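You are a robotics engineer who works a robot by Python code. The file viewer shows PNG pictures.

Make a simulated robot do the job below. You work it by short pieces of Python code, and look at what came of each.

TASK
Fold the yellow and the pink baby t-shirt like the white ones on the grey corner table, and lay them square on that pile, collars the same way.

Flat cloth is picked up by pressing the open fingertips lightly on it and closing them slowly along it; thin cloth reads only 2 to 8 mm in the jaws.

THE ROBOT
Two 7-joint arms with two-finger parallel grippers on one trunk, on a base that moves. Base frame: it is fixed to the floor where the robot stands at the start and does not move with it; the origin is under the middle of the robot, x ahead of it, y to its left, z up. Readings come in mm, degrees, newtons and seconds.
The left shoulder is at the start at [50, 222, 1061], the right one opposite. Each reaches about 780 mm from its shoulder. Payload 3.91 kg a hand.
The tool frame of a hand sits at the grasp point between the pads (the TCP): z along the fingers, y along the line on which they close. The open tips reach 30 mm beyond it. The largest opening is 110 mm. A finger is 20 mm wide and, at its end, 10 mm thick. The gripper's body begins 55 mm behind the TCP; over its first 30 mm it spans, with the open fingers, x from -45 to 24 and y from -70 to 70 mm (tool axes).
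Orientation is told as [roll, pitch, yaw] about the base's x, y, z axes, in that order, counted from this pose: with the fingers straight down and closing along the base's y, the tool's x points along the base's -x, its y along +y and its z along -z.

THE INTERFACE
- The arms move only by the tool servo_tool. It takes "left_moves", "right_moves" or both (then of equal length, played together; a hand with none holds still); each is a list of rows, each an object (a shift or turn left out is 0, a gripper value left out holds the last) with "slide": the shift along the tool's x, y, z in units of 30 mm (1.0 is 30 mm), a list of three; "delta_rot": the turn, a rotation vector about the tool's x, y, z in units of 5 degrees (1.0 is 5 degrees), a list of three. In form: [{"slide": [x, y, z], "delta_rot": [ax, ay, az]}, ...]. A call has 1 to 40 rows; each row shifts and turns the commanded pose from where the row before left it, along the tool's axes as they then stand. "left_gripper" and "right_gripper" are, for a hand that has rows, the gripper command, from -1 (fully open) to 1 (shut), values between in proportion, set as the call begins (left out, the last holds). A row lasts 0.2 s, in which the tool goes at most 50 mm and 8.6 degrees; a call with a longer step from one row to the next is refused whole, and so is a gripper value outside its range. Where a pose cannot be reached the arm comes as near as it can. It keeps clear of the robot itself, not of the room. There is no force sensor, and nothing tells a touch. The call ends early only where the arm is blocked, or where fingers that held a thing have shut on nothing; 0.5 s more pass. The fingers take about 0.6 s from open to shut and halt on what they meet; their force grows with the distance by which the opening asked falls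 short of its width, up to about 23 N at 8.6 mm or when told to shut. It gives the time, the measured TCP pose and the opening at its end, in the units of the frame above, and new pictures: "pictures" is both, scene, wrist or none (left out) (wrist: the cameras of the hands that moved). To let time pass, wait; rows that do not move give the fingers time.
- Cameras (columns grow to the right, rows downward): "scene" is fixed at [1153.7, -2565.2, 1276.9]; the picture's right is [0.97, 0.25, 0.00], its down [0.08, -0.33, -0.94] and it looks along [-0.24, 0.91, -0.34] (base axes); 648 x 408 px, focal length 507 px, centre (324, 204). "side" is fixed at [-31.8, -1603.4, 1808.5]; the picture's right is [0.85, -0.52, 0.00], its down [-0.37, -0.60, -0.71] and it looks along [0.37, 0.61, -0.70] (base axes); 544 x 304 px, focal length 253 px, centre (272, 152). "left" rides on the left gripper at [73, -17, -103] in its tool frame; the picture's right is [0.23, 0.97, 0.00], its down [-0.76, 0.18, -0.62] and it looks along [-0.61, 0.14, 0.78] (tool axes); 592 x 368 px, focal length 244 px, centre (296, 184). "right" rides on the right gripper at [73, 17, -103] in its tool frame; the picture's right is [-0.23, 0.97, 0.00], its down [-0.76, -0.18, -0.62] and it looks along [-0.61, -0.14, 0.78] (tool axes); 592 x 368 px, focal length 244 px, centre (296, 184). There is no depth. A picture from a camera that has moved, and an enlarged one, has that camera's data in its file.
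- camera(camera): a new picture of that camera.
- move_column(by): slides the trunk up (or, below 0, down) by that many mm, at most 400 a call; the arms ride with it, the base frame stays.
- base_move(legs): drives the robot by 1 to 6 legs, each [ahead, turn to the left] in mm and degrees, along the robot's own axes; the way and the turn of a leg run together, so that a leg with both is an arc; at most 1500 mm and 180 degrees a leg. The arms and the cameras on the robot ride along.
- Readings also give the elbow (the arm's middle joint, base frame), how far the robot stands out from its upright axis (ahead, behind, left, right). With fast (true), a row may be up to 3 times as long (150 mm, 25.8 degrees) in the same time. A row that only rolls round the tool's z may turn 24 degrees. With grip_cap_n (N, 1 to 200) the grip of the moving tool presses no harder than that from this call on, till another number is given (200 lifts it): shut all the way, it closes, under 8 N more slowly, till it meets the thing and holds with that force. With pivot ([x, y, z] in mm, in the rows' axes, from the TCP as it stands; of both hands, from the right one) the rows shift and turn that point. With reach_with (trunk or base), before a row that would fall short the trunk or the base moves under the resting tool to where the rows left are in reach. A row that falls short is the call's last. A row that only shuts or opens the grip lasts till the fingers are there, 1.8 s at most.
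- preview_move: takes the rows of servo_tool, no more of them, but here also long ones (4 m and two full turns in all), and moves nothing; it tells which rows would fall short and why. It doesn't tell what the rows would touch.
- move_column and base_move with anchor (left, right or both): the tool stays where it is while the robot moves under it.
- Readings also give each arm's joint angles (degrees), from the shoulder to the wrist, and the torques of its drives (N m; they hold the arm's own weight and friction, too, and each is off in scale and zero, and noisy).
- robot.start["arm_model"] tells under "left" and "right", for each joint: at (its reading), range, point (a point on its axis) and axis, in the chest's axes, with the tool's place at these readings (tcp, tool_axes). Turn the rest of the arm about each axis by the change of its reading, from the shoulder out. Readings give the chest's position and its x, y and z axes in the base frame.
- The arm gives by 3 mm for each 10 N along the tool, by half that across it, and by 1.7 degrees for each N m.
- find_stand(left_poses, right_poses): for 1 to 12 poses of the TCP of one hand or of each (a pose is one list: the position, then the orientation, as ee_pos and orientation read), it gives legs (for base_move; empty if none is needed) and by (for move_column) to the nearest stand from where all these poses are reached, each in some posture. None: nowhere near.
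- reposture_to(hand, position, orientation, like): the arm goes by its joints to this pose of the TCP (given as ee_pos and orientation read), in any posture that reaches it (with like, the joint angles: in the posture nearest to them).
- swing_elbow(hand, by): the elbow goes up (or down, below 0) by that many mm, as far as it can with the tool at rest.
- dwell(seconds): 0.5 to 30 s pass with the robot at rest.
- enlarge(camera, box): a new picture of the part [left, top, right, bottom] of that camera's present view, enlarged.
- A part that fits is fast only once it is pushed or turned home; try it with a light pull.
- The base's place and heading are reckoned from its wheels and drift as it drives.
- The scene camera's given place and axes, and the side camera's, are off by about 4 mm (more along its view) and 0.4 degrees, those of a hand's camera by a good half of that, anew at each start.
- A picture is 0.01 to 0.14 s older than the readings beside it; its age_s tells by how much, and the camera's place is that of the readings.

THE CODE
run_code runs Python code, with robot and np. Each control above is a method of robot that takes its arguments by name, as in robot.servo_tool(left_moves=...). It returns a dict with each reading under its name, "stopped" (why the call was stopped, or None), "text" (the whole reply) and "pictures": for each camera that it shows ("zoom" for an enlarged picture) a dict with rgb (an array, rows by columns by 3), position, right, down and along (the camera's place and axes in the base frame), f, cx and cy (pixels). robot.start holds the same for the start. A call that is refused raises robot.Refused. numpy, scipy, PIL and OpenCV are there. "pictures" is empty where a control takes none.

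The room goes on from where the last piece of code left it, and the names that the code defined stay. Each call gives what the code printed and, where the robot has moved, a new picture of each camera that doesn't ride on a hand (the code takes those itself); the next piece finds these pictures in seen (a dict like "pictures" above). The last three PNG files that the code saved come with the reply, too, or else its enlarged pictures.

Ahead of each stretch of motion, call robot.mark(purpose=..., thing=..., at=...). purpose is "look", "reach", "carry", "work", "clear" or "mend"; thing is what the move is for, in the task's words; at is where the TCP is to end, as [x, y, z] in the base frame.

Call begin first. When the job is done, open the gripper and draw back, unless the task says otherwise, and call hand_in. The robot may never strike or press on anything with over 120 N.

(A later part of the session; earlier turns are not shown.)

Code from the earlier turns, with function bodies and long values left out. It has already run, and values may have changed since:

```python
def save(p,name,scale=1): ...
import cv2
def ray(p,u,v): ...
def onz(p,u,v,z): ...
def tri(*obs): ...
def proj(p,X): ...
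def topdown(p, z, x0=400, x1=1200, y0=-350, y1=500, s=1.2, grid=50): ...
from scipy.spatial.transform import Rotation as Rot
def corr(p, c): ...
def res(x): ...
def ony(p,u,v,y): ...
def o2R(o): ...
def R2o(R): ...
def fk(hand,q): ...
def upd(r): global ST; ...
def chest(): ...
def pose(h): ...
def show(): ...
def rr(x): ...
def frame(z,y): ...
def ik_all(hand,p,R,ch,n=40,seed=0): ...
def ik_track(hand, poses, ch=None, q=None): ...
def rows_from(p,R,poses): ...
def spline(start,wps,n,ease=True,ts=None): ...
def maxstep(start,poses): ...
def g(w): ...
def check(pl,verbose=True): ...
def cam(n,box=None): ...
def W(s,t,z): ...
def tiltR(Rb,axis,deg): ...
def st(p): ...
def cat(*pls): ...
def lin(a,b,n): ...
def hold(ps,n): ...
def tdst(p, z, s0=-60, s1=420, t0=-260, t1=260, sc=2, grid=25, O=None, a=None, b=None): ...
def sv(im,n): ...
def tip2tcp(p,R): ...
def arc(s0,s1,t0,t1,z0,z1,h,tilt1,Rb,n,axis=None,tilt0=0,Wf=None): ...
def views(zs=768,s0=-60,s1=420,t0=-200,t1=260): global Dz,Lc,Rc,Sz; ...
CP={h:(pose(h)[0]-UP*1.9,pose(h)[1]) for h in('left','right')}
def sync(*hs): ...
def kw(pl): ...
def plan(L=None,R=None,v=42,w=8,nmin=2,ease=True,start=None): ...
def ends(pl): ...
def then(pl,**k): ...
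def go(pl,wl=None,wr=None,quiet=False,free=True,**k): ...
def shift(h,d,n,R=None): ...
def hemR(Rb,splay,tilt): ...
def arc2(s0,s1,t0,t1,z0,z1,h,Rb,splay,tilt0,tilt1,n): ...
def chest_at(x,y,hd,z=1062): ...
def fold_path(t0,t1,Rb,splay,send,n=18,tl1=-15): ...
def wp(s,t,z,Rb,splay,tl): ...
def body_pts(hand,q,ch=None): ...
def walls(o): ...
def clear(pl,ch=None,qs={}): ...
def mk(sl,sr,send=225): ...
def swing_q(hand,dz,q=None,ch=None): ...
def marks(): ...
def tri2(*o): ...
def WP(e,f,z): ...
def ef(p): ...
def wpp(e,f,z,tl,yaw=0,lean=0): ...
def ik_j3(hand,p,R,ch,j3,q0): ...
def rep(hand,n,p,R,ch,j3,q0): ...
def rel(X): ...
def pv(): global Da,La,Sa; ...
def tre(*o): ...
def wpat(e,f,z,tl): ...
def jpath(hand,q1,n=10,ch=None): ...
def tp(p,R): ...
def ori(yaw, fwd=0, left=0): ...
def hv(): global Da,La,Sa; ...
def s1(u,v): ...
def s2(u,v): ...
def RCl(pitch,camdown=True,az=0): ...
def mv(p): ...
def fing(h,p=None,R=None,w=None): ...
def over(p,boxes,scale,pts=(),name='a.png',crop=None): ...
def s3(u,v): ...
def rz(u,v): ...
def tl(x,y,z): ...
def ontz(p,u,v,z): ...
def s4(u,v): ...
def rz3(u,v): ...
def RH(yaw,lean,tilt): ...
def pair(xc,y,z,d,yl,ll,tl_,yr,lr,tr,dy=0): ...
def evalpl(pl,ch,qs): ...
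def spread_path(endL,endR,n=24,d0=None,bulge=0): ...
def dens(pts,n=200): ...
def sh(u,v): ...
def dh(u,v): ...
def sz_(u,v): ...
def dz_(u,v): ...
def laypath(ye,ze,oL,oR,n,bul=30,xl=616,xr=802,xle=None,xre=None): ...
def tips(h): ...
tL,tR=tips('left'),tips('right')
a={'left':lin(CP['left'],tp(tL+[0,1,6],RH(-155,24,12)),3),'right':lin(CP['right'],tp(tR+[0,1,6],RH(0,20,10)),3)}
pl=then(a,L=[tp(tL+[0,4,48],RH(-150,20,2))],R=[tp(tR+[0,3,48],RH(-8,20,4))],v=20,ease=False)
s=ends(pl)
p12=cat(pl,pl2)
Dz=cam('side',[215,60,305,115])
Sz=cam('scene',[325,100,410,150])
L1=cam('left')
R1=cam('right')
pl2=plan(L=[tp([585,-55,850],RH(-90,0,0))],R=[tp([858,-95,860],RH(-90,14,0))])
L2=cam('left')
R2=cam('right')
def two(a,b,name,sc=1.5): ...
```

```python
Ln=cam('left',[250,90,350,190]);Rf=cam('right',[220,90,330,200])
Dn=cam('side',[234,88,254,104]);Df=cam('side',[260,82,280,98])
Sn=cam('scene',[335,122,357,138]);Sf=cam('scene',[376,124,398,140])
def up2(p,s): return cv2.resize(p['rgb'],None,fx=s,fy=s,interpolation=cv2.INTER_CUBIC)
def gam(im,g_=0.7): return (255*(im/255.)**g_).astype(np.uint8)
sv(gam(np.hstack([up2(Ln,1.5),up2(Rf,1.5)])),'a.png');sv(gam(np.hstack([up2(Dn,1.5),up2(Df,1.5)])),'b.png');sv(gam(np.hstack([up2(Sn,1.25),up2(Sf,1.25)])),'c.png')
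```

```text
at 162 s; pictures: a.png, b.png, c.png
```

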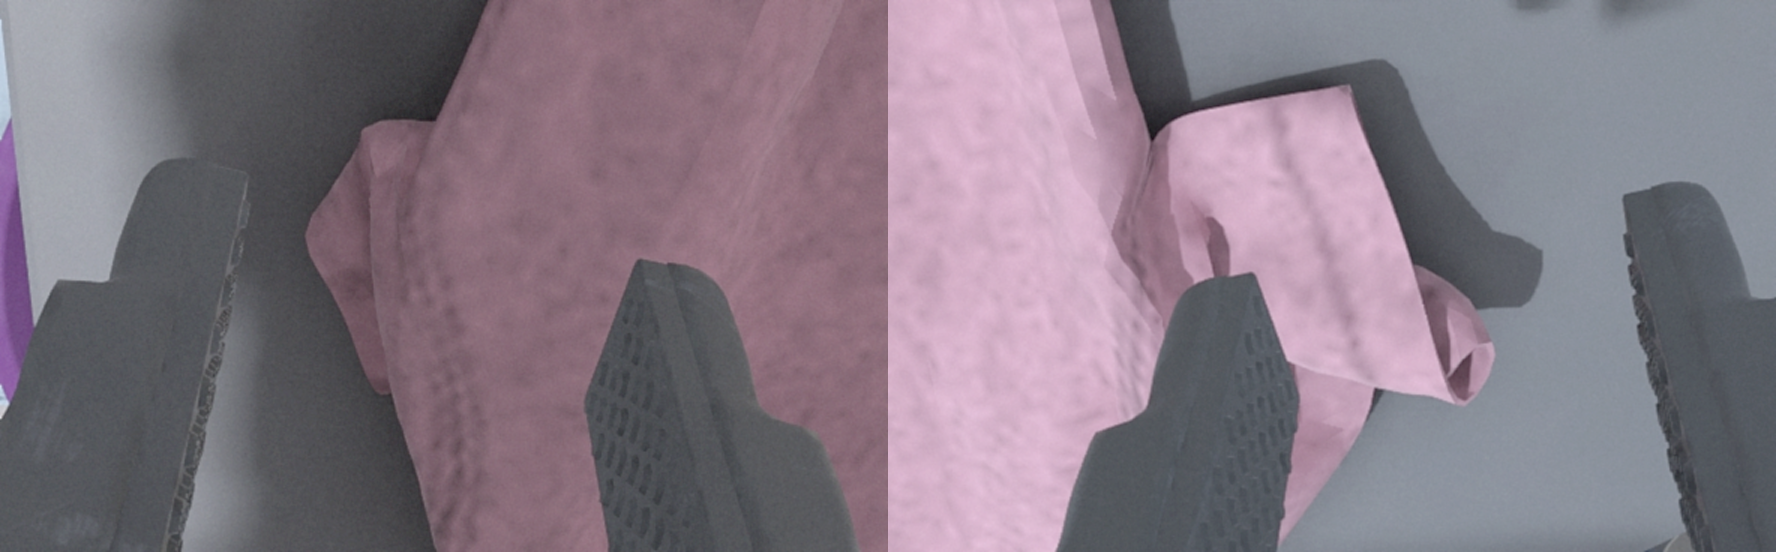

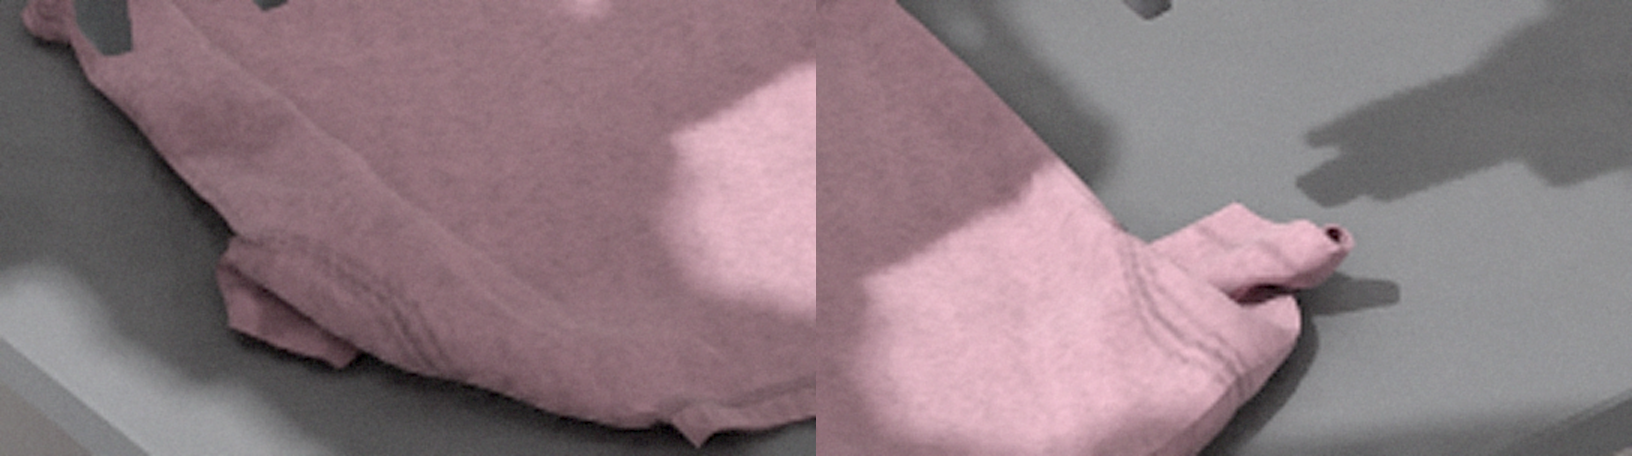

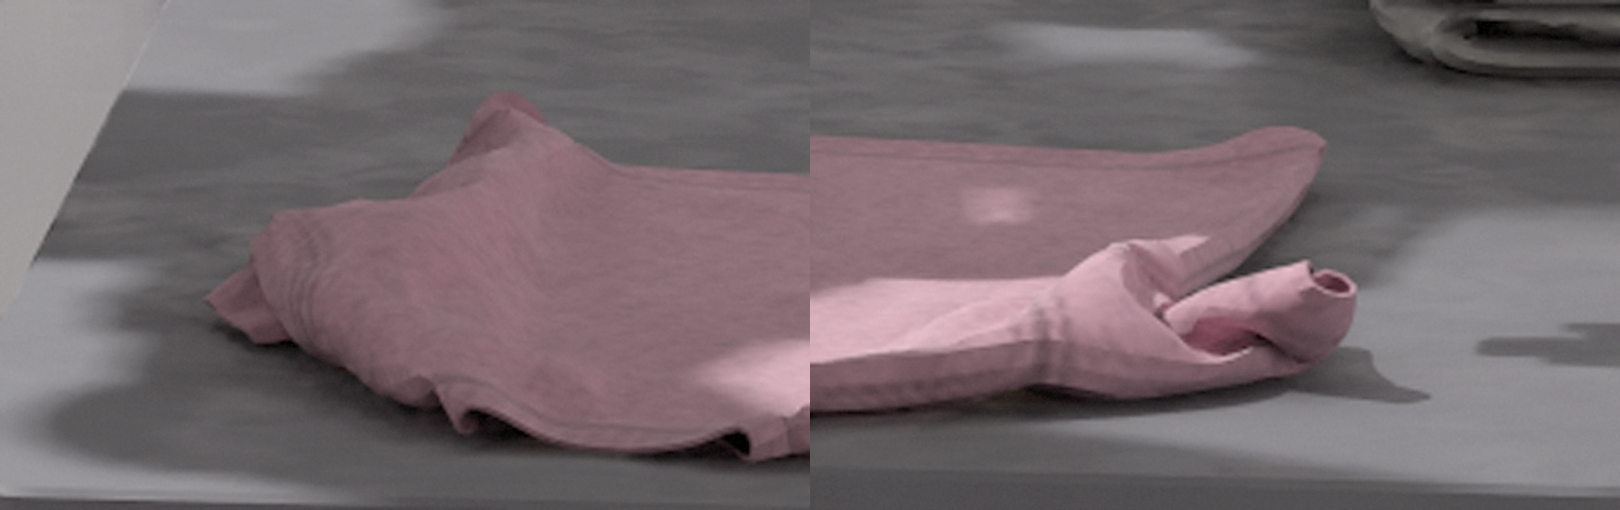

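```python
ln=lambda u,v:(Ln,u/1.5,v/1.5);rf=lambda u,v:(Rf,(u-888)/1.5,v/1.5);dn=lambda u,v:(Dn,u/1.5,v/1.5);df=lambda u,v:(Df,(u-816)/1.5,v/1.5);sn=lambda u,v:(Sn,u/1.25,v/1.25);sf=lambda u,v:(Sf,(u-810)/1.25,v/1.25)
for k,o in[('n tip',(ln(306,235),dn(230,325),sn(205,300))),('n c2',(ln(380,392),dn(338,367),sn(255,343))),('n top',(ln(365,128),dn(218,268),sn(252,243))),('n pit',(ln(435,120),dn(238,235))),('n ridge',(ln(372,200),dn(240,272))),
 ('f c1',(rf(1350,88),df(1238,203))),('f c2',(rf(1455,400),df(1305,221),sf(1308,262))),('f roll',(rf(1494,355),df(1353,240),sf(1357,290))),('f root',(rf(1152,140),df(1148,243))),('f sh',(rf(1372,400),df(1298,305),sf(1270,345)))]:
    print(k,*tri(*o))
for z in(764,770,776,782): print(z,onz(*ln(372,200),z),onz(*ln(388,380),z),onz(*ln(410,480),z),onz(*ln(340,300),z))
```

```text
n tip [574.9 -94.1 766. ] [0.5, 0.6, 0.6]
n c2 [ 595.3 -126.2  762.2] [0.2, 0.2, 0.3]
n top [581.4 -70.4 773.9] [1.0, 1.9, 1.9]
n pit [592.  -64.6 777. ] [0.5, 0.5]
n ridge [584.9 -81.  775. ] [0.2, 0.2]
f c1 [ 862.9 -100.5  773.4] [1.5, 1.5]
f c2 [ 861.1 -154.7  794.2] [3.0, 3.9, 2.8]
f roll [ 874.1 -156.2  785.7] [0.4, 0.4, 0.7]
f root [ 827.2 -100.4  769.8] [3.0, 3.0]
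f sh [ 850.8 -163.5  773.3] [3.3, 1.7, 4.6]
764 [585.43581701 -86.13057884 764.        ] [ 596.15285458 -122.00148644  764.        ] [ 605.681385   -144.55851585  764.        ] [ 583.77943379 -106.9456555   764.        ]
770 [585.01323253 -83.32417261 770.        ] [ 595.43730299 -118.21449241  770.        ] [ 604.705356   -140.15488986  770.        ] [ 583.40212916 -103.57023634  770.        ]
776 [584.59064806 -80.51776639 776.        ] [ 594.7217514  -114.42749838  776.        ] [ 603.72932701 -135.75126386  776.        ] [ 583.02482453 -100.19481718  776.        ]
782 [584.16806358 -77.71136016 782.        ] [ 594.0061998  -110.64050434  782.        ] [ 602.75329802 -131.34763787  782.        ] [582.6475199  -96.81939802 782.        ]
at 162 s; pictures: none, as the robot has not moved
```

```python
c0=chest()
def fingerpose(P,yaw,tilt,w,side=+1):
    # pose whose finger on tool side (+y/-y) has its tip centre at P; tilt lowers that finger
    R=o2R([0,0,yaw]);R=tiltR(R,R[:,0],tilt*side)
    return (np.array(P,float)-R@np.array([0,side*(w/2+5),30]),R)
Lp=fingerpose([584,-101,760.2],-65,3,42);print(Lp[0],(Lp[0]+Lp[1]@np.array([0,-26,30])))
Rp=(np.array([854,-122,789.3]),o2R([0,0,-90]))
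for zc in(1062,1090,1120):
    ch=(c0[0]+[0,0,zc-c0[0][2]],c0[1]);qs={}
    for h in CP:
        qs[h]=None
        for k in np.linspace(0,1,8)[1:]:
            qs[h]=ik_track(h,[CP[h]],(c0[0]+(ch[0]-c0[0])*k,c0[1]),qs[h])[-1][0]
    print('zc',zc,{h:q.round() for h,q in qs.items()})
    Lh=(np.array([815,85,789.3]),o2R([0,0,-90]))
    pl={'left':lin(CP['left'],Lp,3)+lin(Lp,(Lh[0]+[0,0,60],Lh[1]),5)+[Lh],'right':hold(lin(CP['right'],Rp,3),6)}
    q2=evalpl(pl,ch,qs)
    Rt=ori(-90,fwd=-28)
    pl={'left':lin(Lh,tp([760,85,830],ori(-90,fwd=-14)),3)+[tp([735,85,782],Rt)],'right':lin(Rp,tp([780,-122,860],ori(-90,fwd=-14)),3)+[tp([705,-122,782],Rt)]}
    evalpl(pl,ch,q2)
```

```text
[ 561.89126572 -111.30947211  791.5196209 ] [ 536.93658237 -122.94603206  762.92146972]
zc 1062 {'left': array([  79.,    1.,  -80.,  107.,   82., -103.,   11.]), 'right': array([ 95.,  28., -95.,  82., -97.,  80., -32.])}
 gaps [105  97  79 101  84  77  69  83  82] 
 err {'left': np.float64(0.0), 'right': np.float64(0.0)} walls [ 98. 180.] table 71
 qL [ 77.  13. -83.  65.  77. -88. -41.] qR [ 84.  24. -97.  64. -91.  80. -46.] 
 Lrange [  68.   -8.  -89.   65.   72. -100.  -41.] [ 82.  14. -81. 104.  80. -88.  35.] 
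 Rrange [ 84.  24. -97.  64. -95.  79. -46.] [ 91.  27. -96.  77. -91.  80. -36.]
 gaps [81 80 79 67] 
 err {'left': np.float64(0.0), 'right': np.float64(0.0)} walls [ 97. 194.] table 57
 qL [  76.    8.  -80.   55.   94. -108.  -44.] qR [ 83.  31. -96.  80. -72.  97. -37.] 
 Lrange [  76.    8.  -82.   55.   81. -108.  -44.] [ 81.  14. -79.  69.  94. -93. -38.] 
 Rrange [ 83.  26. -96.  68. -86.  86. -44.] [ 93.  31. -92.  80. -72.  99. -37.]
zc 1090 {'left': array([  77.,    1.,  -83.,  107.,   79., -100.,   10.]), 'right': array([ 92.,  28., -97.,  82., -99.,  77., -31.])}
 gaps [105 101  84 101  84  77  69  83  82] 
 err {'left': np.float64(0.0), 'right': np.float64(0.0)} walls [ 98. 180.] table 71
 qL [ 74.  12. -85.  63.  76. -84. -42.] qR [ 82.  23. -98.  62. -92.  77. -47.] 
 Lrange [ 65.  -8. -91.  63.  68. -98. -42.] [ 80.  13. -83. 103.  79. -84.  34.] 
 Rrange [ 82.  23. -98.  62. -97.  76. -47.] [ 89.  27. -97.  77. -92.  77. -36.]
 gaps [81 80 79 67] 
 err {'left': np.float64(0.0), 'right': np.float64(0.0)} walls [ 97. 194.] table 57
 qL [  74.    8.  -82.   53.   92. -106.  -47.] qR [ 80.  30. -97.  78. -74.  95. -39.] 
 Lrange [  74.    8.  -84.   53.   80. -106.  -47.] [ 79.  14. -81.  68.  92. -90. -39.] 
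 Rrange [ 80.  25. -97.  67. -88.  83. -45.] [ 90.  30. -94.  78. -74.  96. -39.]
zc 1120 {'left': array([ 74.,   2., -86., 106.,  75., -97.,  10.]), 'right': array([  89.,   28.,  -98.,   81., -101.,   74.,  -30.])}
 gaps [105 106  88  99  84  77  69  83  82] 
 err {'left': np.float64(0.0), 'right': np.float64(0.0)} walls [101. 180.] table 71
 qL [ 72.  11. -87.  60.  75. -81. -43.] qR [ 78.  21. -98.  59. -93.  74. -48.] 
 Lrange [ 62.  -8. -93.  60.  65. -95. -43.] [ 77.  13. -84. 102.  78. -81.  32.] 
 Rrange [ 78.  21. -99.  59. -99.  73. -48.] [ 86.  26. -98.  75. -93.  74. -35.]
 gaps [81 80 79 67] 
 err {'left': np.float64(0.0), 'right': np.float64(0.0)} walls [ 99. 194.] table 57
 qL [  71.    6.  -83.   49.   91. -103.  -49.] qR [ 77.  28. -97.  75. -76.  92. -41.] 
 Lrange [  71.    6.  -85.   49.   79. -103.  -49.] [ 77.  13. -83.  66.  91. -87. -40.] 
 Rrange [ 77.  24. -97.  65. -89.  81. -46.] [ 87.  28. -95.  75. -76.  93. -41.]
at 162 s; pictures: none, as the robot has not moved
```

```python
for zc in(1180,1236):
    ch=(c0[0]+[0,0,zc-c0[0][2]],c0[1]);qs={}
    for h in CP:
        qs[h]=None
        for k in np.linspace(0,1,4)[1:]:
            qs[h]=ik_track(h,[CP[h]],(c0[0]+(ch[0]-c0[0])*k,c0[1]),qs[h])[-1][0]
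    print('zc',zc,{h:q.round() for h,q in qs.items()})
    Lh=(np.array([815,85,789.3]),o2R([0,0,-90]));Rp2=(np.array([870,-122,789.3]),o2R([0,0,-90]))
    pl={'left':lin(CP['left'],Lp,3)+lin(Lp,(Lh[0]+[0,0,60],Lh[1]),5)+[Lh],'right':hold(lin(CP['right'],Rp2,3),6)}
    q2=evalpl(pl,ch,qs)
    Rt=ori(-90,fwd=-28)
    pl={'left':lin(Lh,tp([760,85,830],ori(-90,fwd=-14)),3)+[tp([735,85,782],Rt)],'right':lin(Rp,tp([780,-122,860],ori(-90,fwd=-14)),3)+[tp([705,-122,782],Rt)]}
    evalpl(pl,ch,q2)
```

```text
zc 1180 {'left': array([ 69.,   2., -93., 103.,  69., -91.,   8.]), 'right': array([  84.,   26., -101.,   78., -106.,   68.,  -30.])}
 gaps [110 109  79  86  90  91  77  91  90] 
 err {'left': np.float64(0.0), 'right': np.float64(0.0)} walls [110. 164.] table 71
 qL [ 67.   7. -90.  51.  73. -74. -47.] qR [ 71.  13. -97.  40. -93.  69. -58.] 
 Lrange [ 56.  -8. -97.  51.  59. -89. -47.] [ 72.  11. -88.  98.  75. -74.  28.] 
 Rrange [  71.   13. -100.   40. -102.   67.  -58.] [ 80.  23. -97.  69. -93.  69. -37.]
 gaps [81 80 79 67] 
 err {'left': np.float64(0.0), 'right': np.float64(0.0)} walls [108. 194.] table 57
 qL [ 67.   1. -86.  37.  88. -97. -57.] qR [ 71.  25. -98.  68. -80.  88. -45.] 
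 Lrange [ 67.   1. -88.  37.  77. -97. -57.] [ 72.  11. -86.  61.  88. -80. -43.] 
 Rrange [ 71.  21. -98.  58. -92.  75. -49.] [ 81.  26. -96.  70. -80.  88. -43.]
zc 1236 {'left': array([ 64.,   2., -98.,  98.,  63., -85.,   5.]), 'right': array([  78.,   24., -103.,   73., -109.,   62.,  -30.])}
 gaps [110 101  53  53  58  76  77  91  90] 
 err {'left': np.float64(0.0), 'right': np.float64(0.0)} walls [122. 164.] table 71
 qL [ 62.   1. -91.  36.  74. -67. -54.] qR [ 64.   0. -94.  14. -92.  64. -72.] 
 Lrange [  51.   -9. -100.   36.   55.  -83.  -54.] [ 68.   8. -90.  91.  74. -67.  24.] 
 Rrange [  64.    0. -102.   14. -103.   62.  -72.] [ 74.  20. -94.  61. -92.  64. -39.]
 gaps [81 80 79 68] 
 err {'left': np.float64(2.0), 'right': np.float64(0.0)} walls [122. 194.] table 57
 qL [ 62. -13. -86.   8.  85. -91. -72.] qR [ 64.  20. -97.  57. -84.  85. -51.] 
 Lrange [ 62. -13. -90.   8.  76. -91. -72.] [ 67.   8. -86.  53.  85. -74. -48.] 
 Rrange [ 64.  16. -97.  48. -94.  71. -54.] [ 74.  24. -96.  64. -84.  85. -46.]
at 162 s; pictures: none, as the robot has not moved
```

```python
robot.mark(purpose='reach',thing='sleeves of the pink t-shirt',at=Rp[0].round().tolist())
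upd(robot.move_column(by=-52));sync();show()
Lp=fingerpose([583.5,-101,760.2],-65,3,42)
Rp=(np.array([854,-122,789.3]),o2R([0,0,-90]))
Lq=(Lp[0]+[-2,0,30],Lp[1]);Rq=(Rp[0]+[0,2,36],Rp[1])
pl=plan(L=[Lq],R=[Rq],v=25,w=7);check(pl);clear(pl)
go(pl,wr=31)
Ln=cam('left',[230,90,370,200]);Rf=cam('right',[220,90,360,200])
over(Ln,[(b,'lime') for b in fing('left',*Lp)],2,name='a.png');over(Rf,[(b,'lime') for b in fing('right',*Rp)],2,name='b.png')
```

```text
stopped None
clock 163.0
left_ee_pos [585.8, -54.4, 828.6]
left_orientation [0.2, 0.0, -90.1]
left_width 41.6
left_joint angles [64.4, 2.2, -98.3, 97.8, 63.1, -85.0, 5.3]
left_elbow [595.0, 232.0, 1053.0]
right_ee_pos [850.3, -95.8, 837.6]
right_orientation [14.3, 0.1, -90.0]
right_width 43.7
right_joint angles [78.5, 23.6, -103.5, 72.7, -108.3, 61.9, -30.0]
right_elbow [631.0, -304.0, 1123.0]
robot x, y, heading [286.7, 3.6, 3.5]
chest position [289.3, 0.8, 1184.0]
rows 5 every row is in reach
left end q [ 58.  -7. -95.  89.  61. -87.  30.] elbow [ 577.  181. 1028.] max elbow y 224.0 min elbow z 1028.0 err 0.0
right end q [ 76.  19. -99.  55. -93.  71. -50.] elbow [ 634. -281. 1110.] max elbow y -281.0 min elbow z 1110.0 err 0.0
arm gap 95.0 at 4 left/far wall [123. 179.] table 101.0
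left [ 559.3 -112.   821.3] [-3.1, 0.0, -64.7] w 41.6 off [-0.1 -0.7 -0.2] [-0.   0.1  0.3] elbow [576.0, 181.0, 1026.0] q [57.6, -7.5, -95.0, 88.8, 60.7, -87.6, 30.0]
right [ 853.4 -119.4  824.3] [-0.1, 0.2, -90.1] w 30.6 off [-0.6  0.6 -1. ] [ 0.2  0.1 -0.1] elbow [634.0, -281.0, 1110.0] q [75.8, 18.9, -99.4, 54.5, -92.9, 70.8, -49.6]
t 164.6 chest [289.5, 0.7, 1184.0]
at 165 s; pictures: scene, side, a.png, b.png
```

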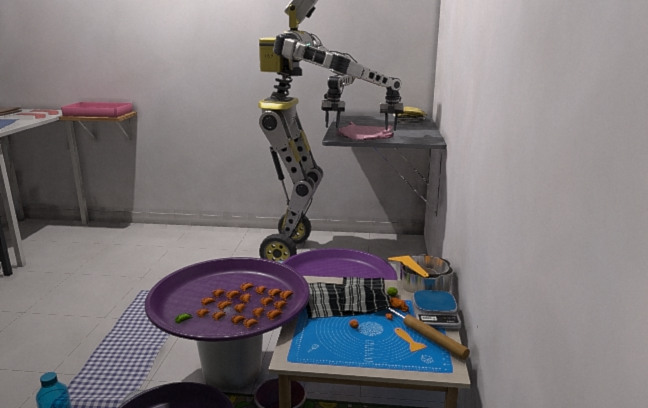

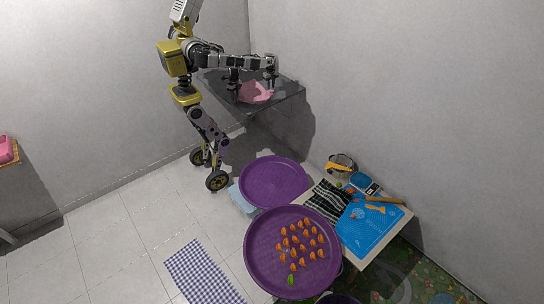

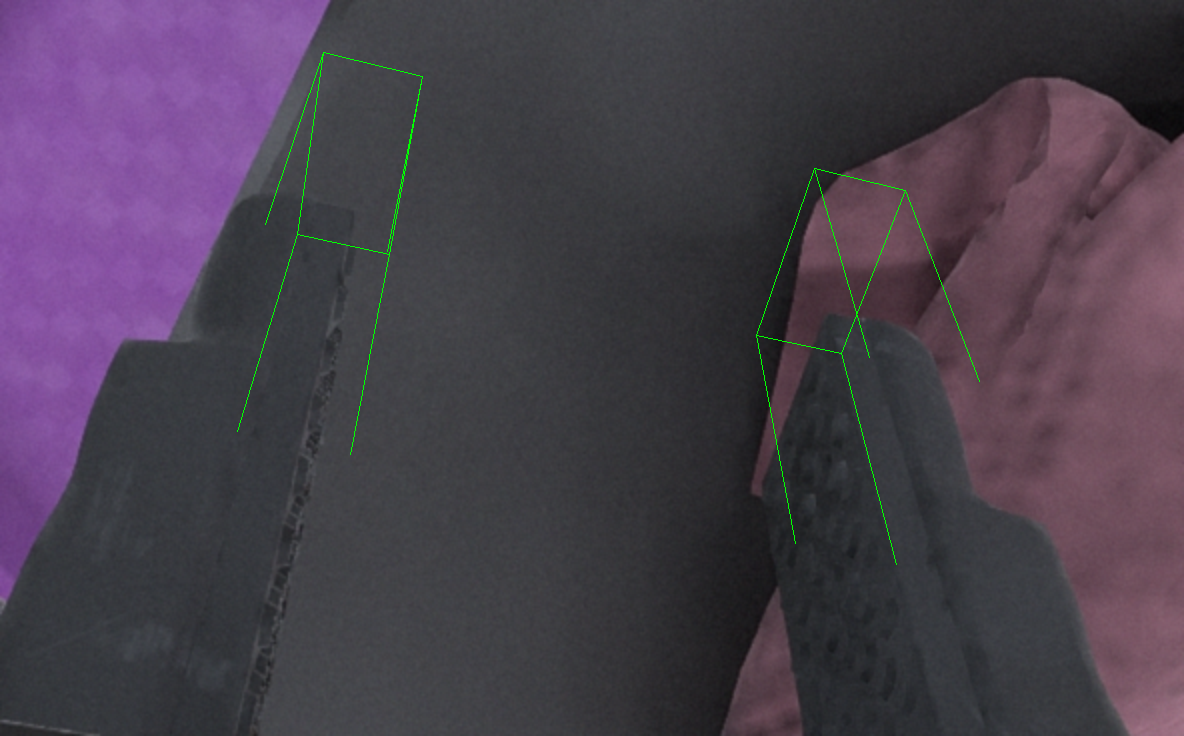

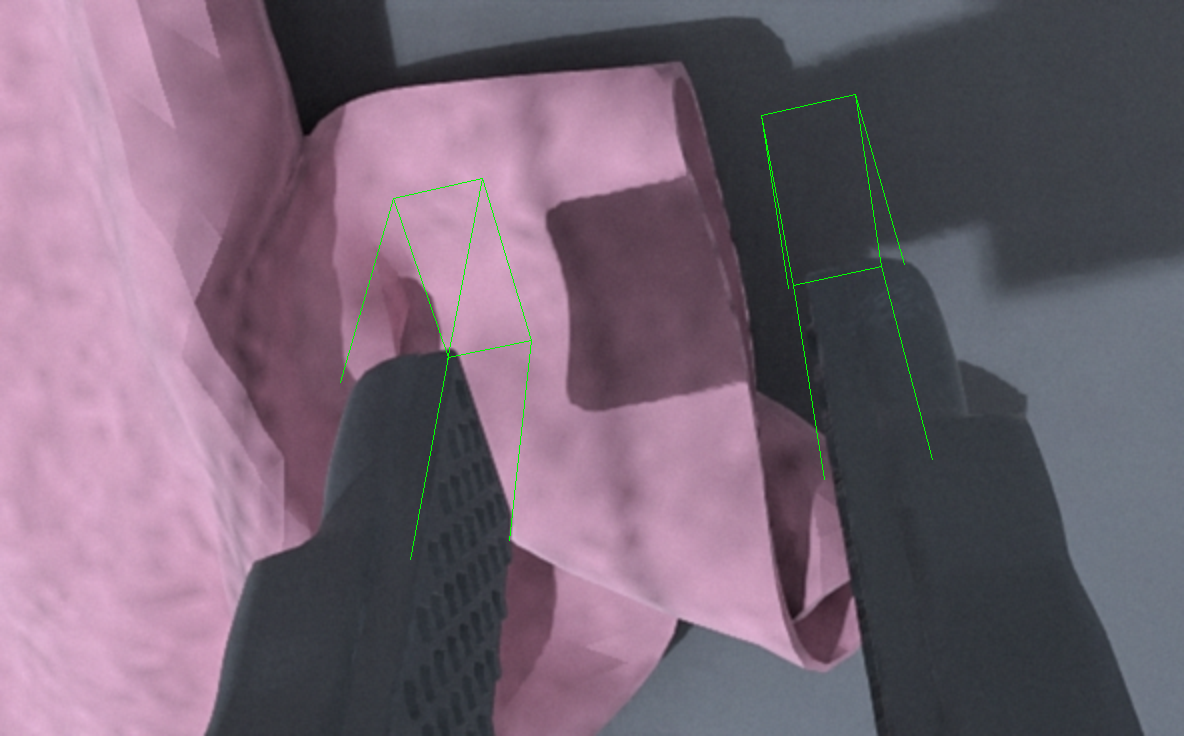

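```python
Lp=fingerpose([586.3,-100,760.4],-65,3,42)
Rp=(np.array([856,-127,789.5]),o2R([0,0,-90]))
pl={'left':spline(CP['left'],[Lp],3),'right':spline(CP['right'],[Rp],3)}
go(pl,wr=34,free=False)
Ln=cam('left',[230,90,370,200]);Rf=cam('right',[220,90,360,200])
save(Ln,'a.png',2);save(Rf,'b.png',2)
```

```text
left [ 563.5 -109.9  794.9] [-2.9, -0.1, -65.3] w 41.4 off [-0.7  0.4  3.2] [-0.  -0.1 -0.3] elbow [570.0, 181.0, 1017.0] q [55.6, -7.4, -96.9, 85.1, 58.7, -84.3, 27.2]
right [ 856.2 -126.8  793.8] [-0.1, -0.3, -90.2] w 34.0 off [0.2 0.2 4.3] [-0.3  0.1 -0.2] elbow [631.0, -268.0, 1093.0] q [72.3, 16.4, -99.7, 47.6, -93.2, 68.1, -53.4]
t 165.7 chest [288.2, 1.1, 1184.4]
at 166 s; pictures: scene, side, a.png, b.png
```

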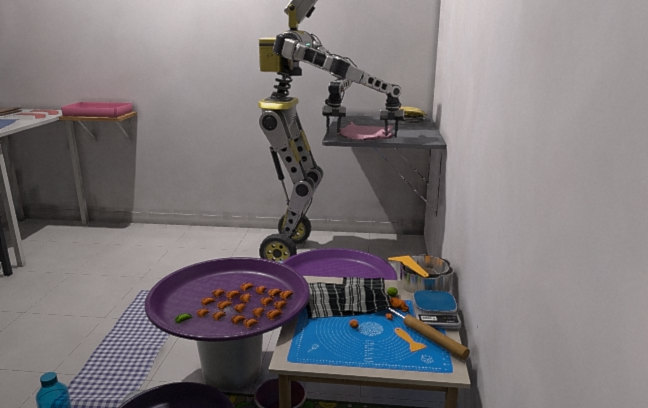

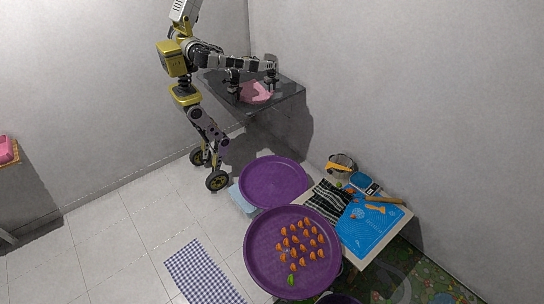

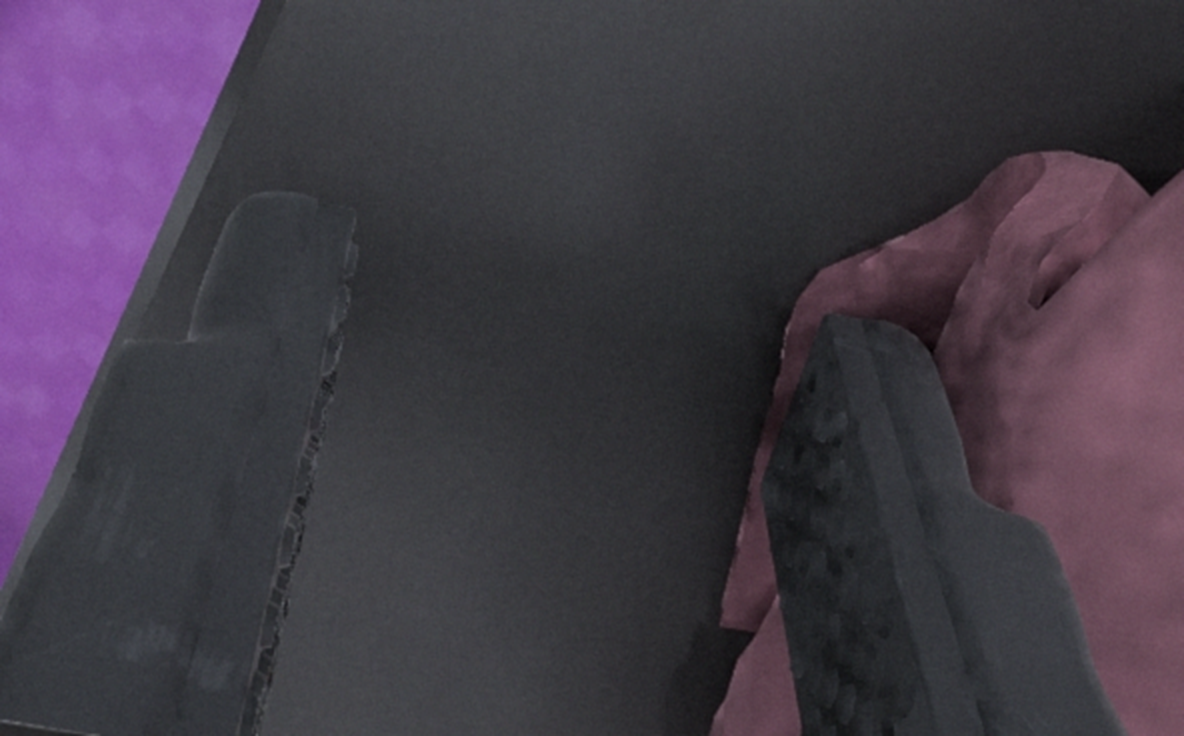

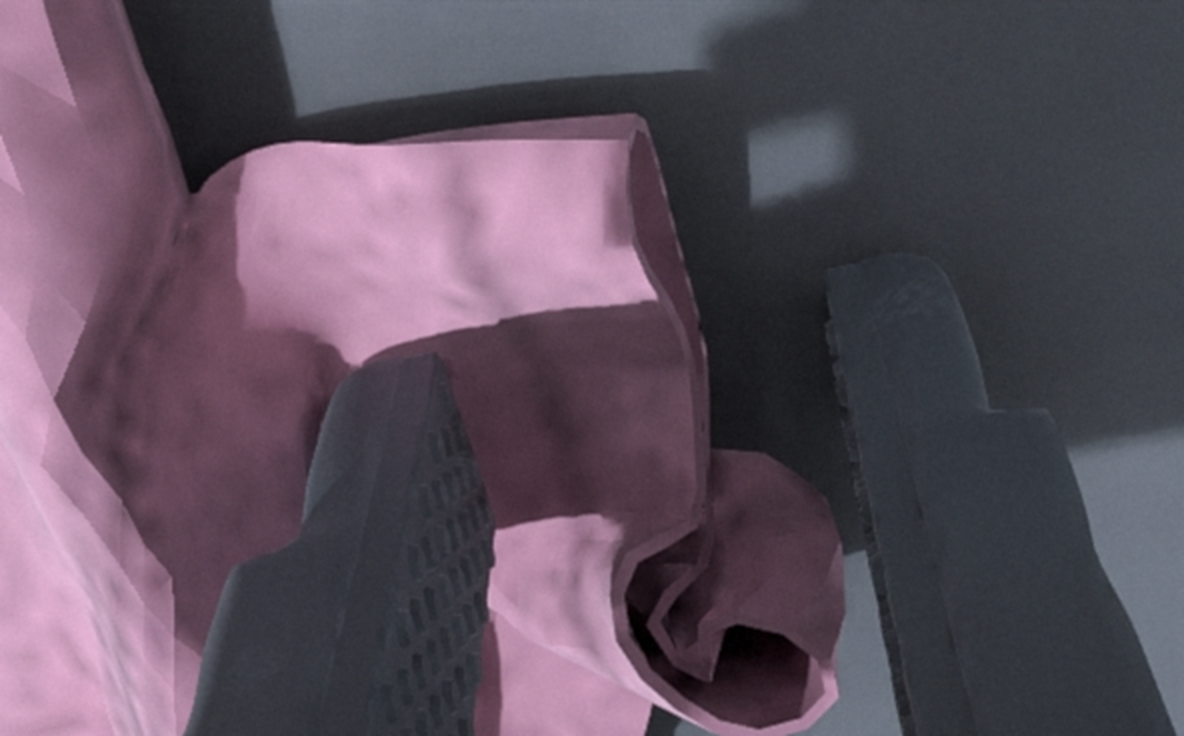

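```python
robot.mark(purpose='work',thing='sleeves of the pink t-shirt: pull them flat',at=[845,-113,791])
Lp2=fingerpose([549,-93,761.8],-98,3,42)
Ls=lin(CP['left'],fingerpose([585,-100,761.8],-65,3,42),1);Ls+=[fingerpose(np.array([585,-100,761.8])+np.array([-36,7,0])*u,-65-33*u,3,42) for u in (lambda s:.5*s+.5*(3*s*s-2*s**3))(np.arange(1,12)/11)]
p0=CP['right'][0];R0=CP['right'][1]
Rs=[(p0+np.array([-1.05*min(i,10),min(i,4)*3.5,1.0]),R0) for i in range(1,13)]
pl={'left':Ls,'right':Rs};check(pl);clear(pl)
go(pl,wr=0,grip_cap_n=7,free=False)
Ln=cam('left',[200,60,420,230]);Rf=cam('right',[200,70,400,220])
save(Ln,'a.png',2);save(Rf,'b.png',2)
Dz=cam('side',[215,70,305,120]);save(Dz,'c.png',2)
```

```text
rows 12 every row is in reach
left end q [  59.   -6. -104.   94.   61.  -83.    4.] elbow [ 577.  191. 1027.] max elbow y 191.0 min elbow z 1016.0 err 0.0
right end q [  72.   17. -100.   51.  -94.   67.  -50.] elbow [ 630. -269. 1092.] max elbow y -262.0 min elbow z 1091.0 err 0.0
arm gap 94.0 at 1 left/far wall [122. 179.] table 72.0
left [524.6 -89.2 793.4] [-2.8, -0.1, -98.0] w 41.6 off [-0.2  0.4  0.3] [ -4.6   0.4 -89.9] elbow [579.0, 191.0, 1028.0] q [59.0, -5.5, -104.0, 94.3, 61.0, -82.7, 4.2]
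right [ 847.3 -112.7  793.7] [0.0, -0.5, -90.1] w 4.1 off [1.8 0.3 3.2] [ -0.4  -0.4 -90.1] elbow [632.0, -268.0, 1094.0] q [72.6, 16.4, -100.4, 51.2, -94.3, 68.1, -49.5]
t 168.6 chest [289.0, 0.8, 1183.9]
at 169 s; pictures: scene, side, a.png, b.png, c.png
```

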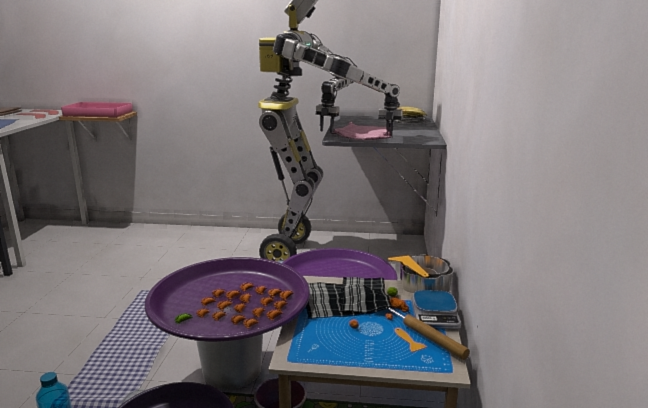

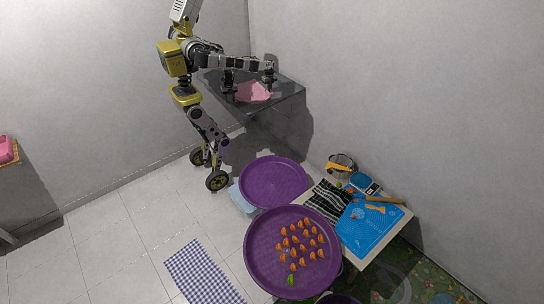

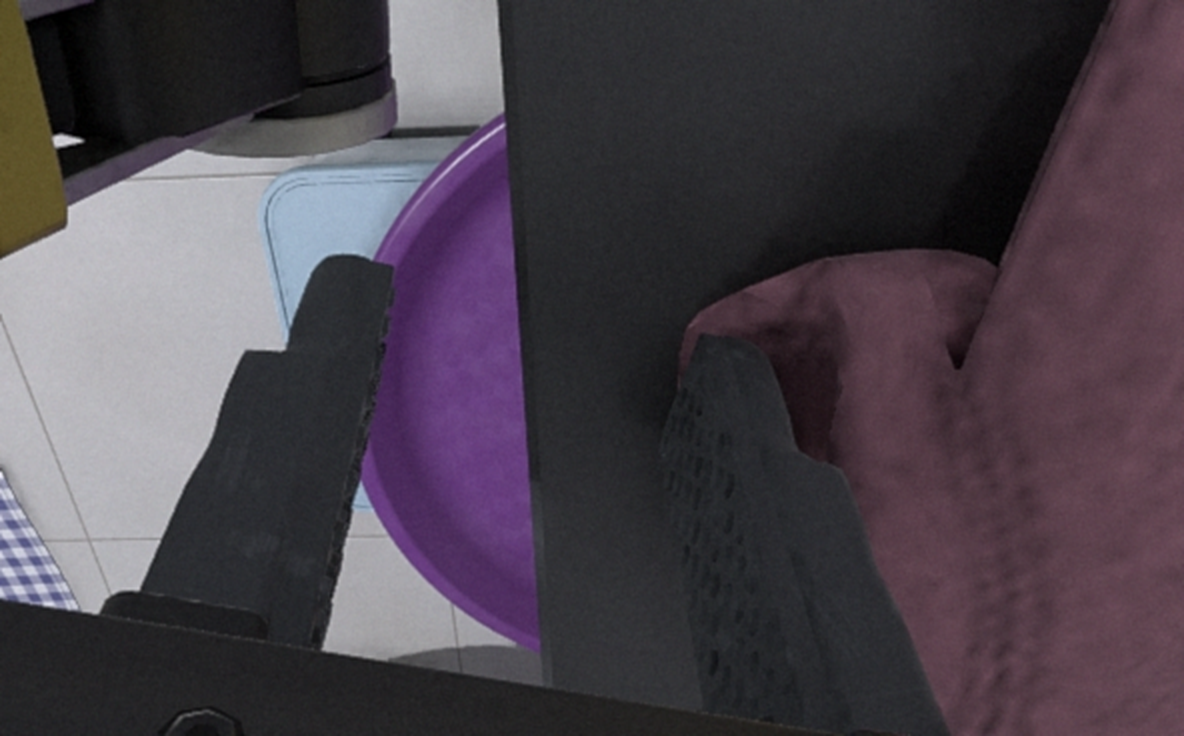

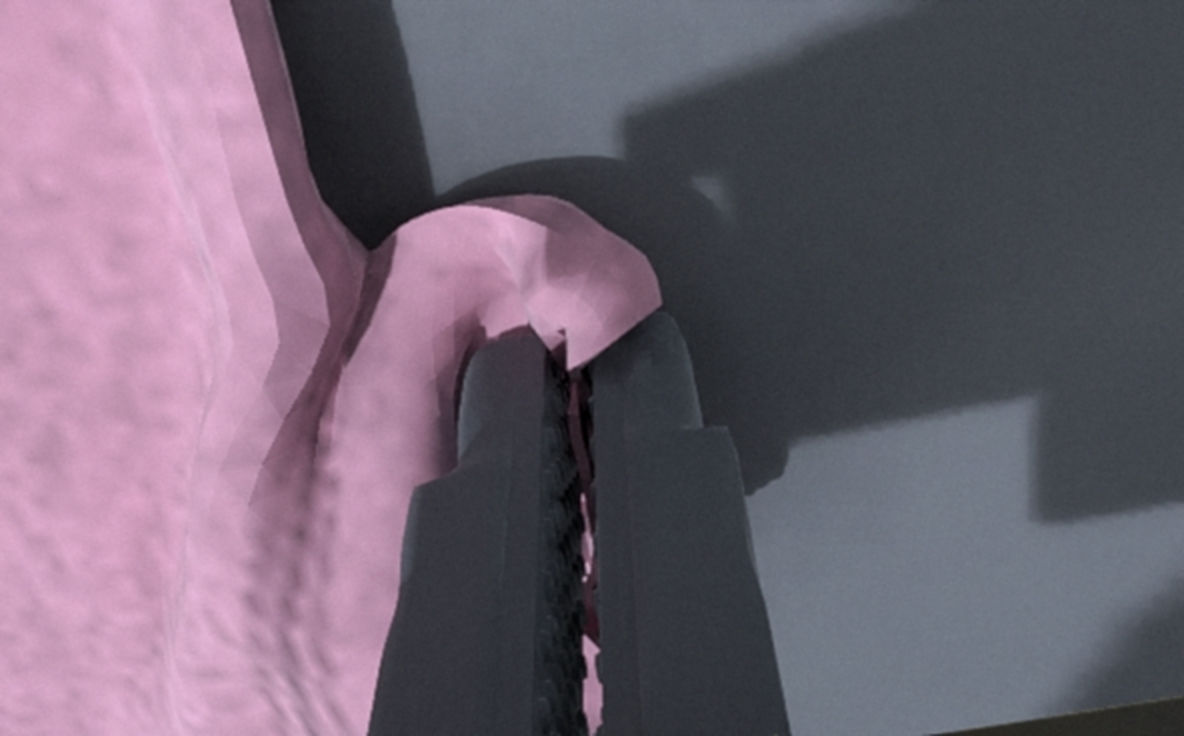

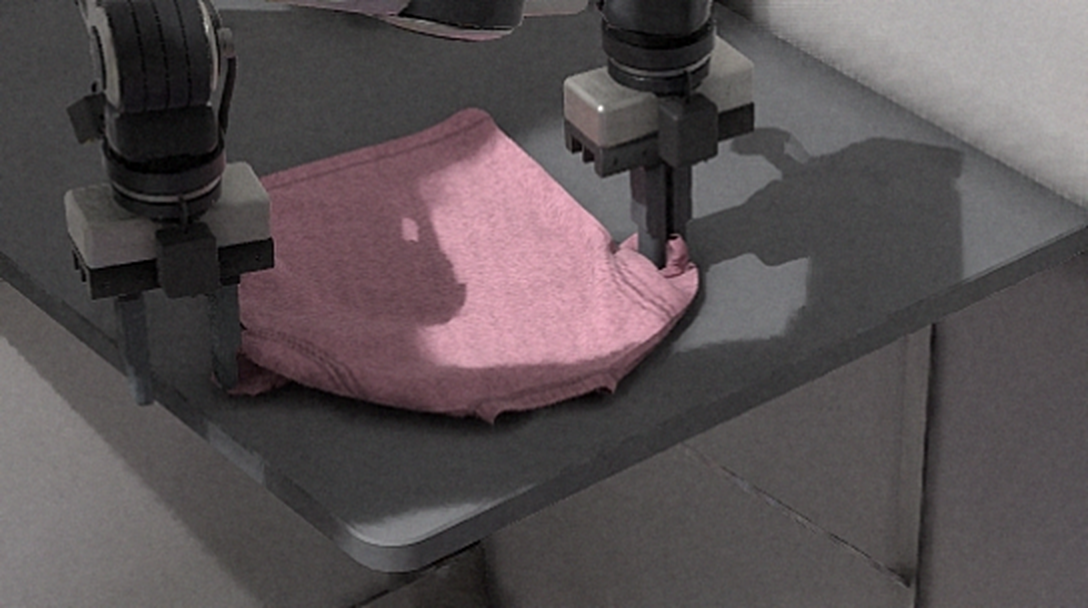

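```python
R0=np.diag([-1.,1.,-1.])
print(np.degrees(Rot.from_matrix(pose('left')[1]@CP['left'][1].T).as_rotvec()),np.degrees(Rot.from_matrix(pose('right')[1]@CP['right'][1].T).as_rotvec()))
Dn=cam('side',[230,88,258,108]);Sn=cam('scene',[328,122,362,142]);Sf=cam('scene',[366,122,400,142]);Df=cam('side',[256,84,282,104])
sv(gam(np.hstack([up2(Dn,1.5),up2(Df,1.5)])),'a.png');sv(gam(np.hstack([up2(Sn,1.25),up2(Sf,1.25)])),'b.png')
Lc=cam('left');Rc=cam('right');two(Lc,Rc,'c.png')
```

```text
[-1.26861319e-01 -1.84136268e-01  1.74532925e-04] [-4.99999873e-01  4.36332313e-04 -9.99993654e-02]
at 169 s; pictures: a.png, b.png, c.png
```

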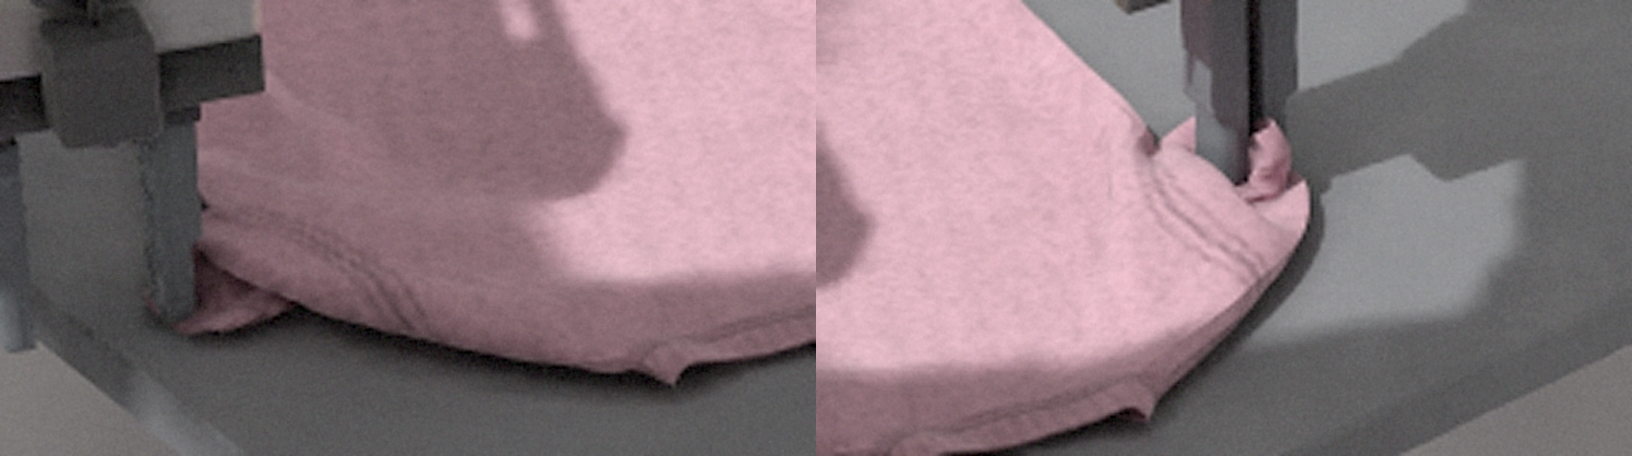

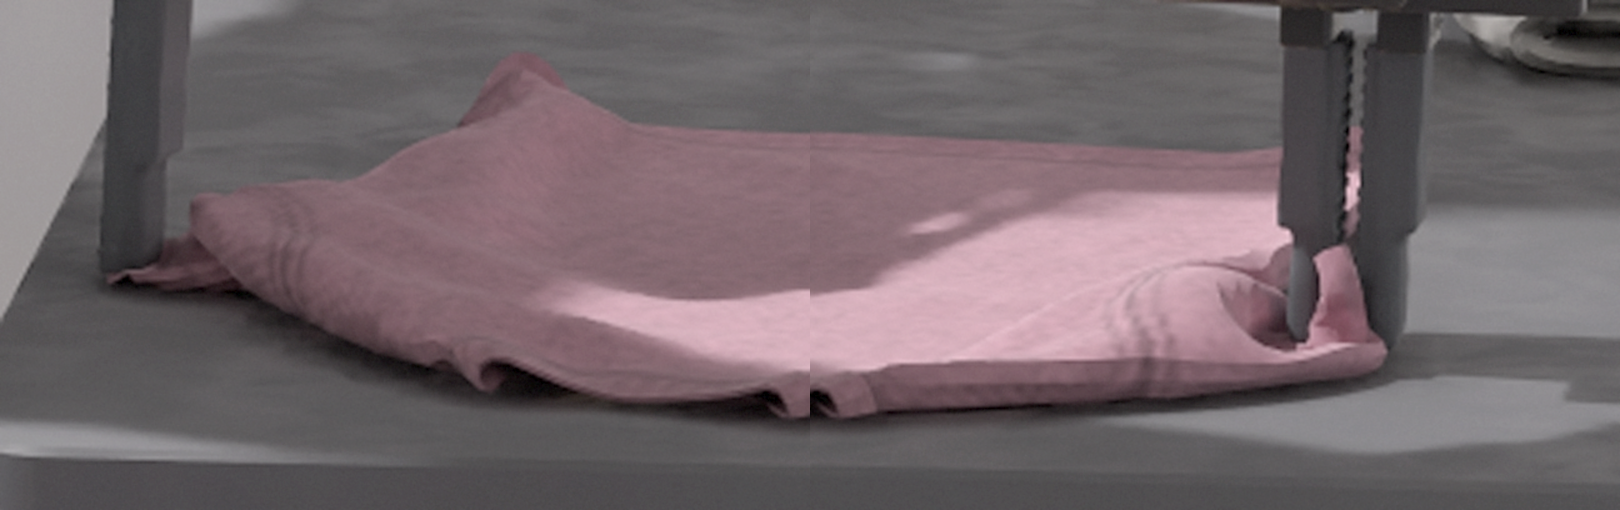

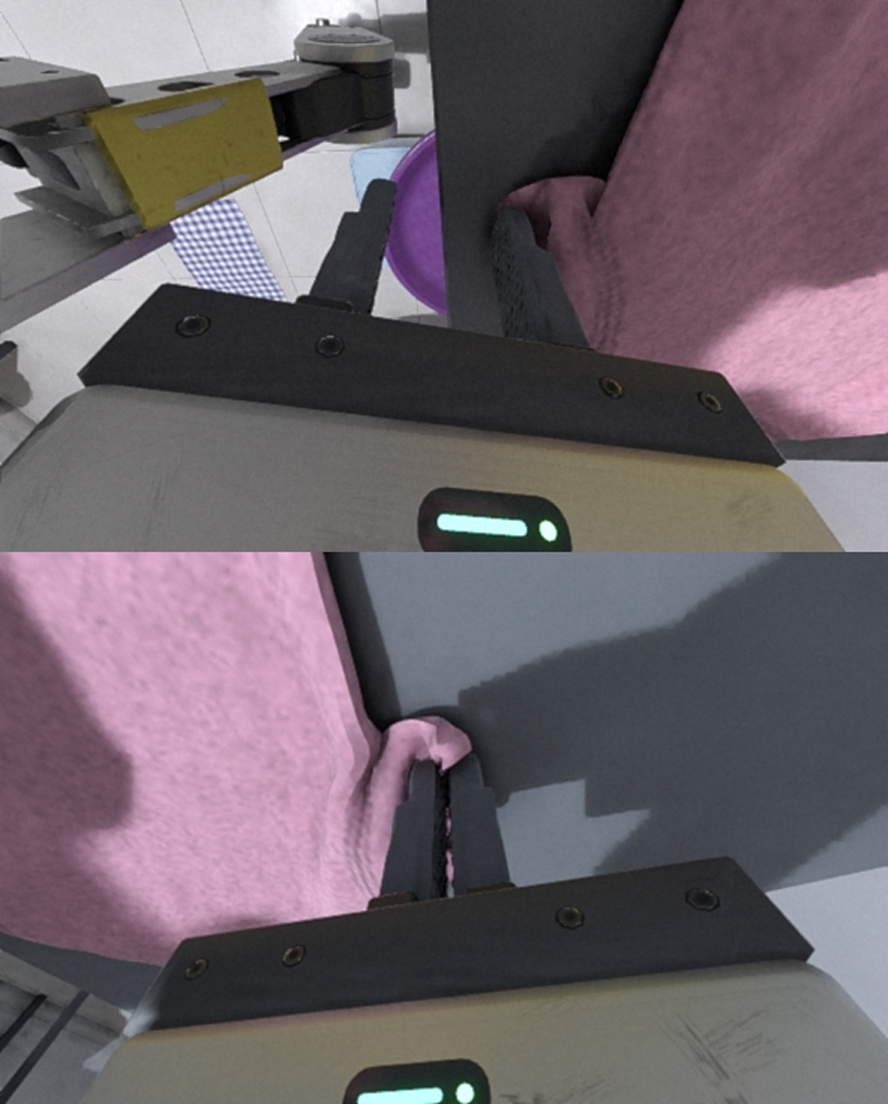

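```python
for k,o in[('cuff a',(dn(182,332),sn(108,283))),('cuff b',(dn(235,330),sn(175,291))),('cuff c',(dn(290,307),sn(245,290))),('ridge tip',(dn(198,232),sn(190,212))),('seam',(dn(415,328),sn(298,310))),('colN',(dn(676,385),sn(484,392))),('colF',(df(1148,422),sn(793,417)))]:
    print(k,*tri(*o))
for uv in[(182,332),(235,330),(290,307),(215,270),(250,290)]: print(uv,onz(*dn(*uv),765).round(1))
for uv in[(205,250),(245,280),(297,302),(415,332),(520,355),(630,372)]: print('sil',uv,[onz(*dn(*uv),z).round(0)[:2] for z in(768,774)])
Ln=cam('left',[300,90,460,260]);sv(tdst(Ln,772,-200,-20,520,680,4,20,np.zeros(3),np.array([0,1.,0]),np.array([1.,0,0])),'a.png')
sv(gam(tdst(Dn,766,-240,-20,520,700,4,20,np.zeros(3),np.array([0,1.,0]),np.array([1.,0,0]))),'b.png')
```

```text
cuff a [ 547.6 -106.5  760.8] [0.2, 0.2]
cuff b [ 564.9 -110.3  759.3] [1.2, 1.2]
cuff c [ 583.8 -111.8  761.5] [0.4, 0.4]
ridge tip [564.9 -84.1 777.4] [2.7, 2.7]
seam [ 607.9 -153.6  767.2] [1.1, 1.1]
colN [ 667.8 -218.3  762.8] [0.3, 0.3]
colF [ 744.6 -229.5  763.2] [0.1, 0.1]
(182, 332) [ 545.4 -112.2  765. ]
(235, 330) [ 560.5 -120.   765. ]
(290, 307) [ 581.4 -117.3  765. ]
(215, 270) [570.  -85.2 765. ]
(250, 290) [ 574.7 -101.7  765. ]
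sil (205, 250) [array([571., -77.]), array([567., -86.])]
sil (245, 280) [array([ 574., -100.]), array([ 571., -109.])]
sil (297, 302) [array([ 583., -120.]), array([ 579., -129.])]
sil (415, 332) [array([ 607., -155.]), array([ 604., -164.])]
sil (520, 355) [array([ 630., -184.]), array([ 626., -193.])]
sil (630, 372) [array([ 656., -211.]), array([ 652., -219.])]
at 169 s; pictures: a.png, b.png
```

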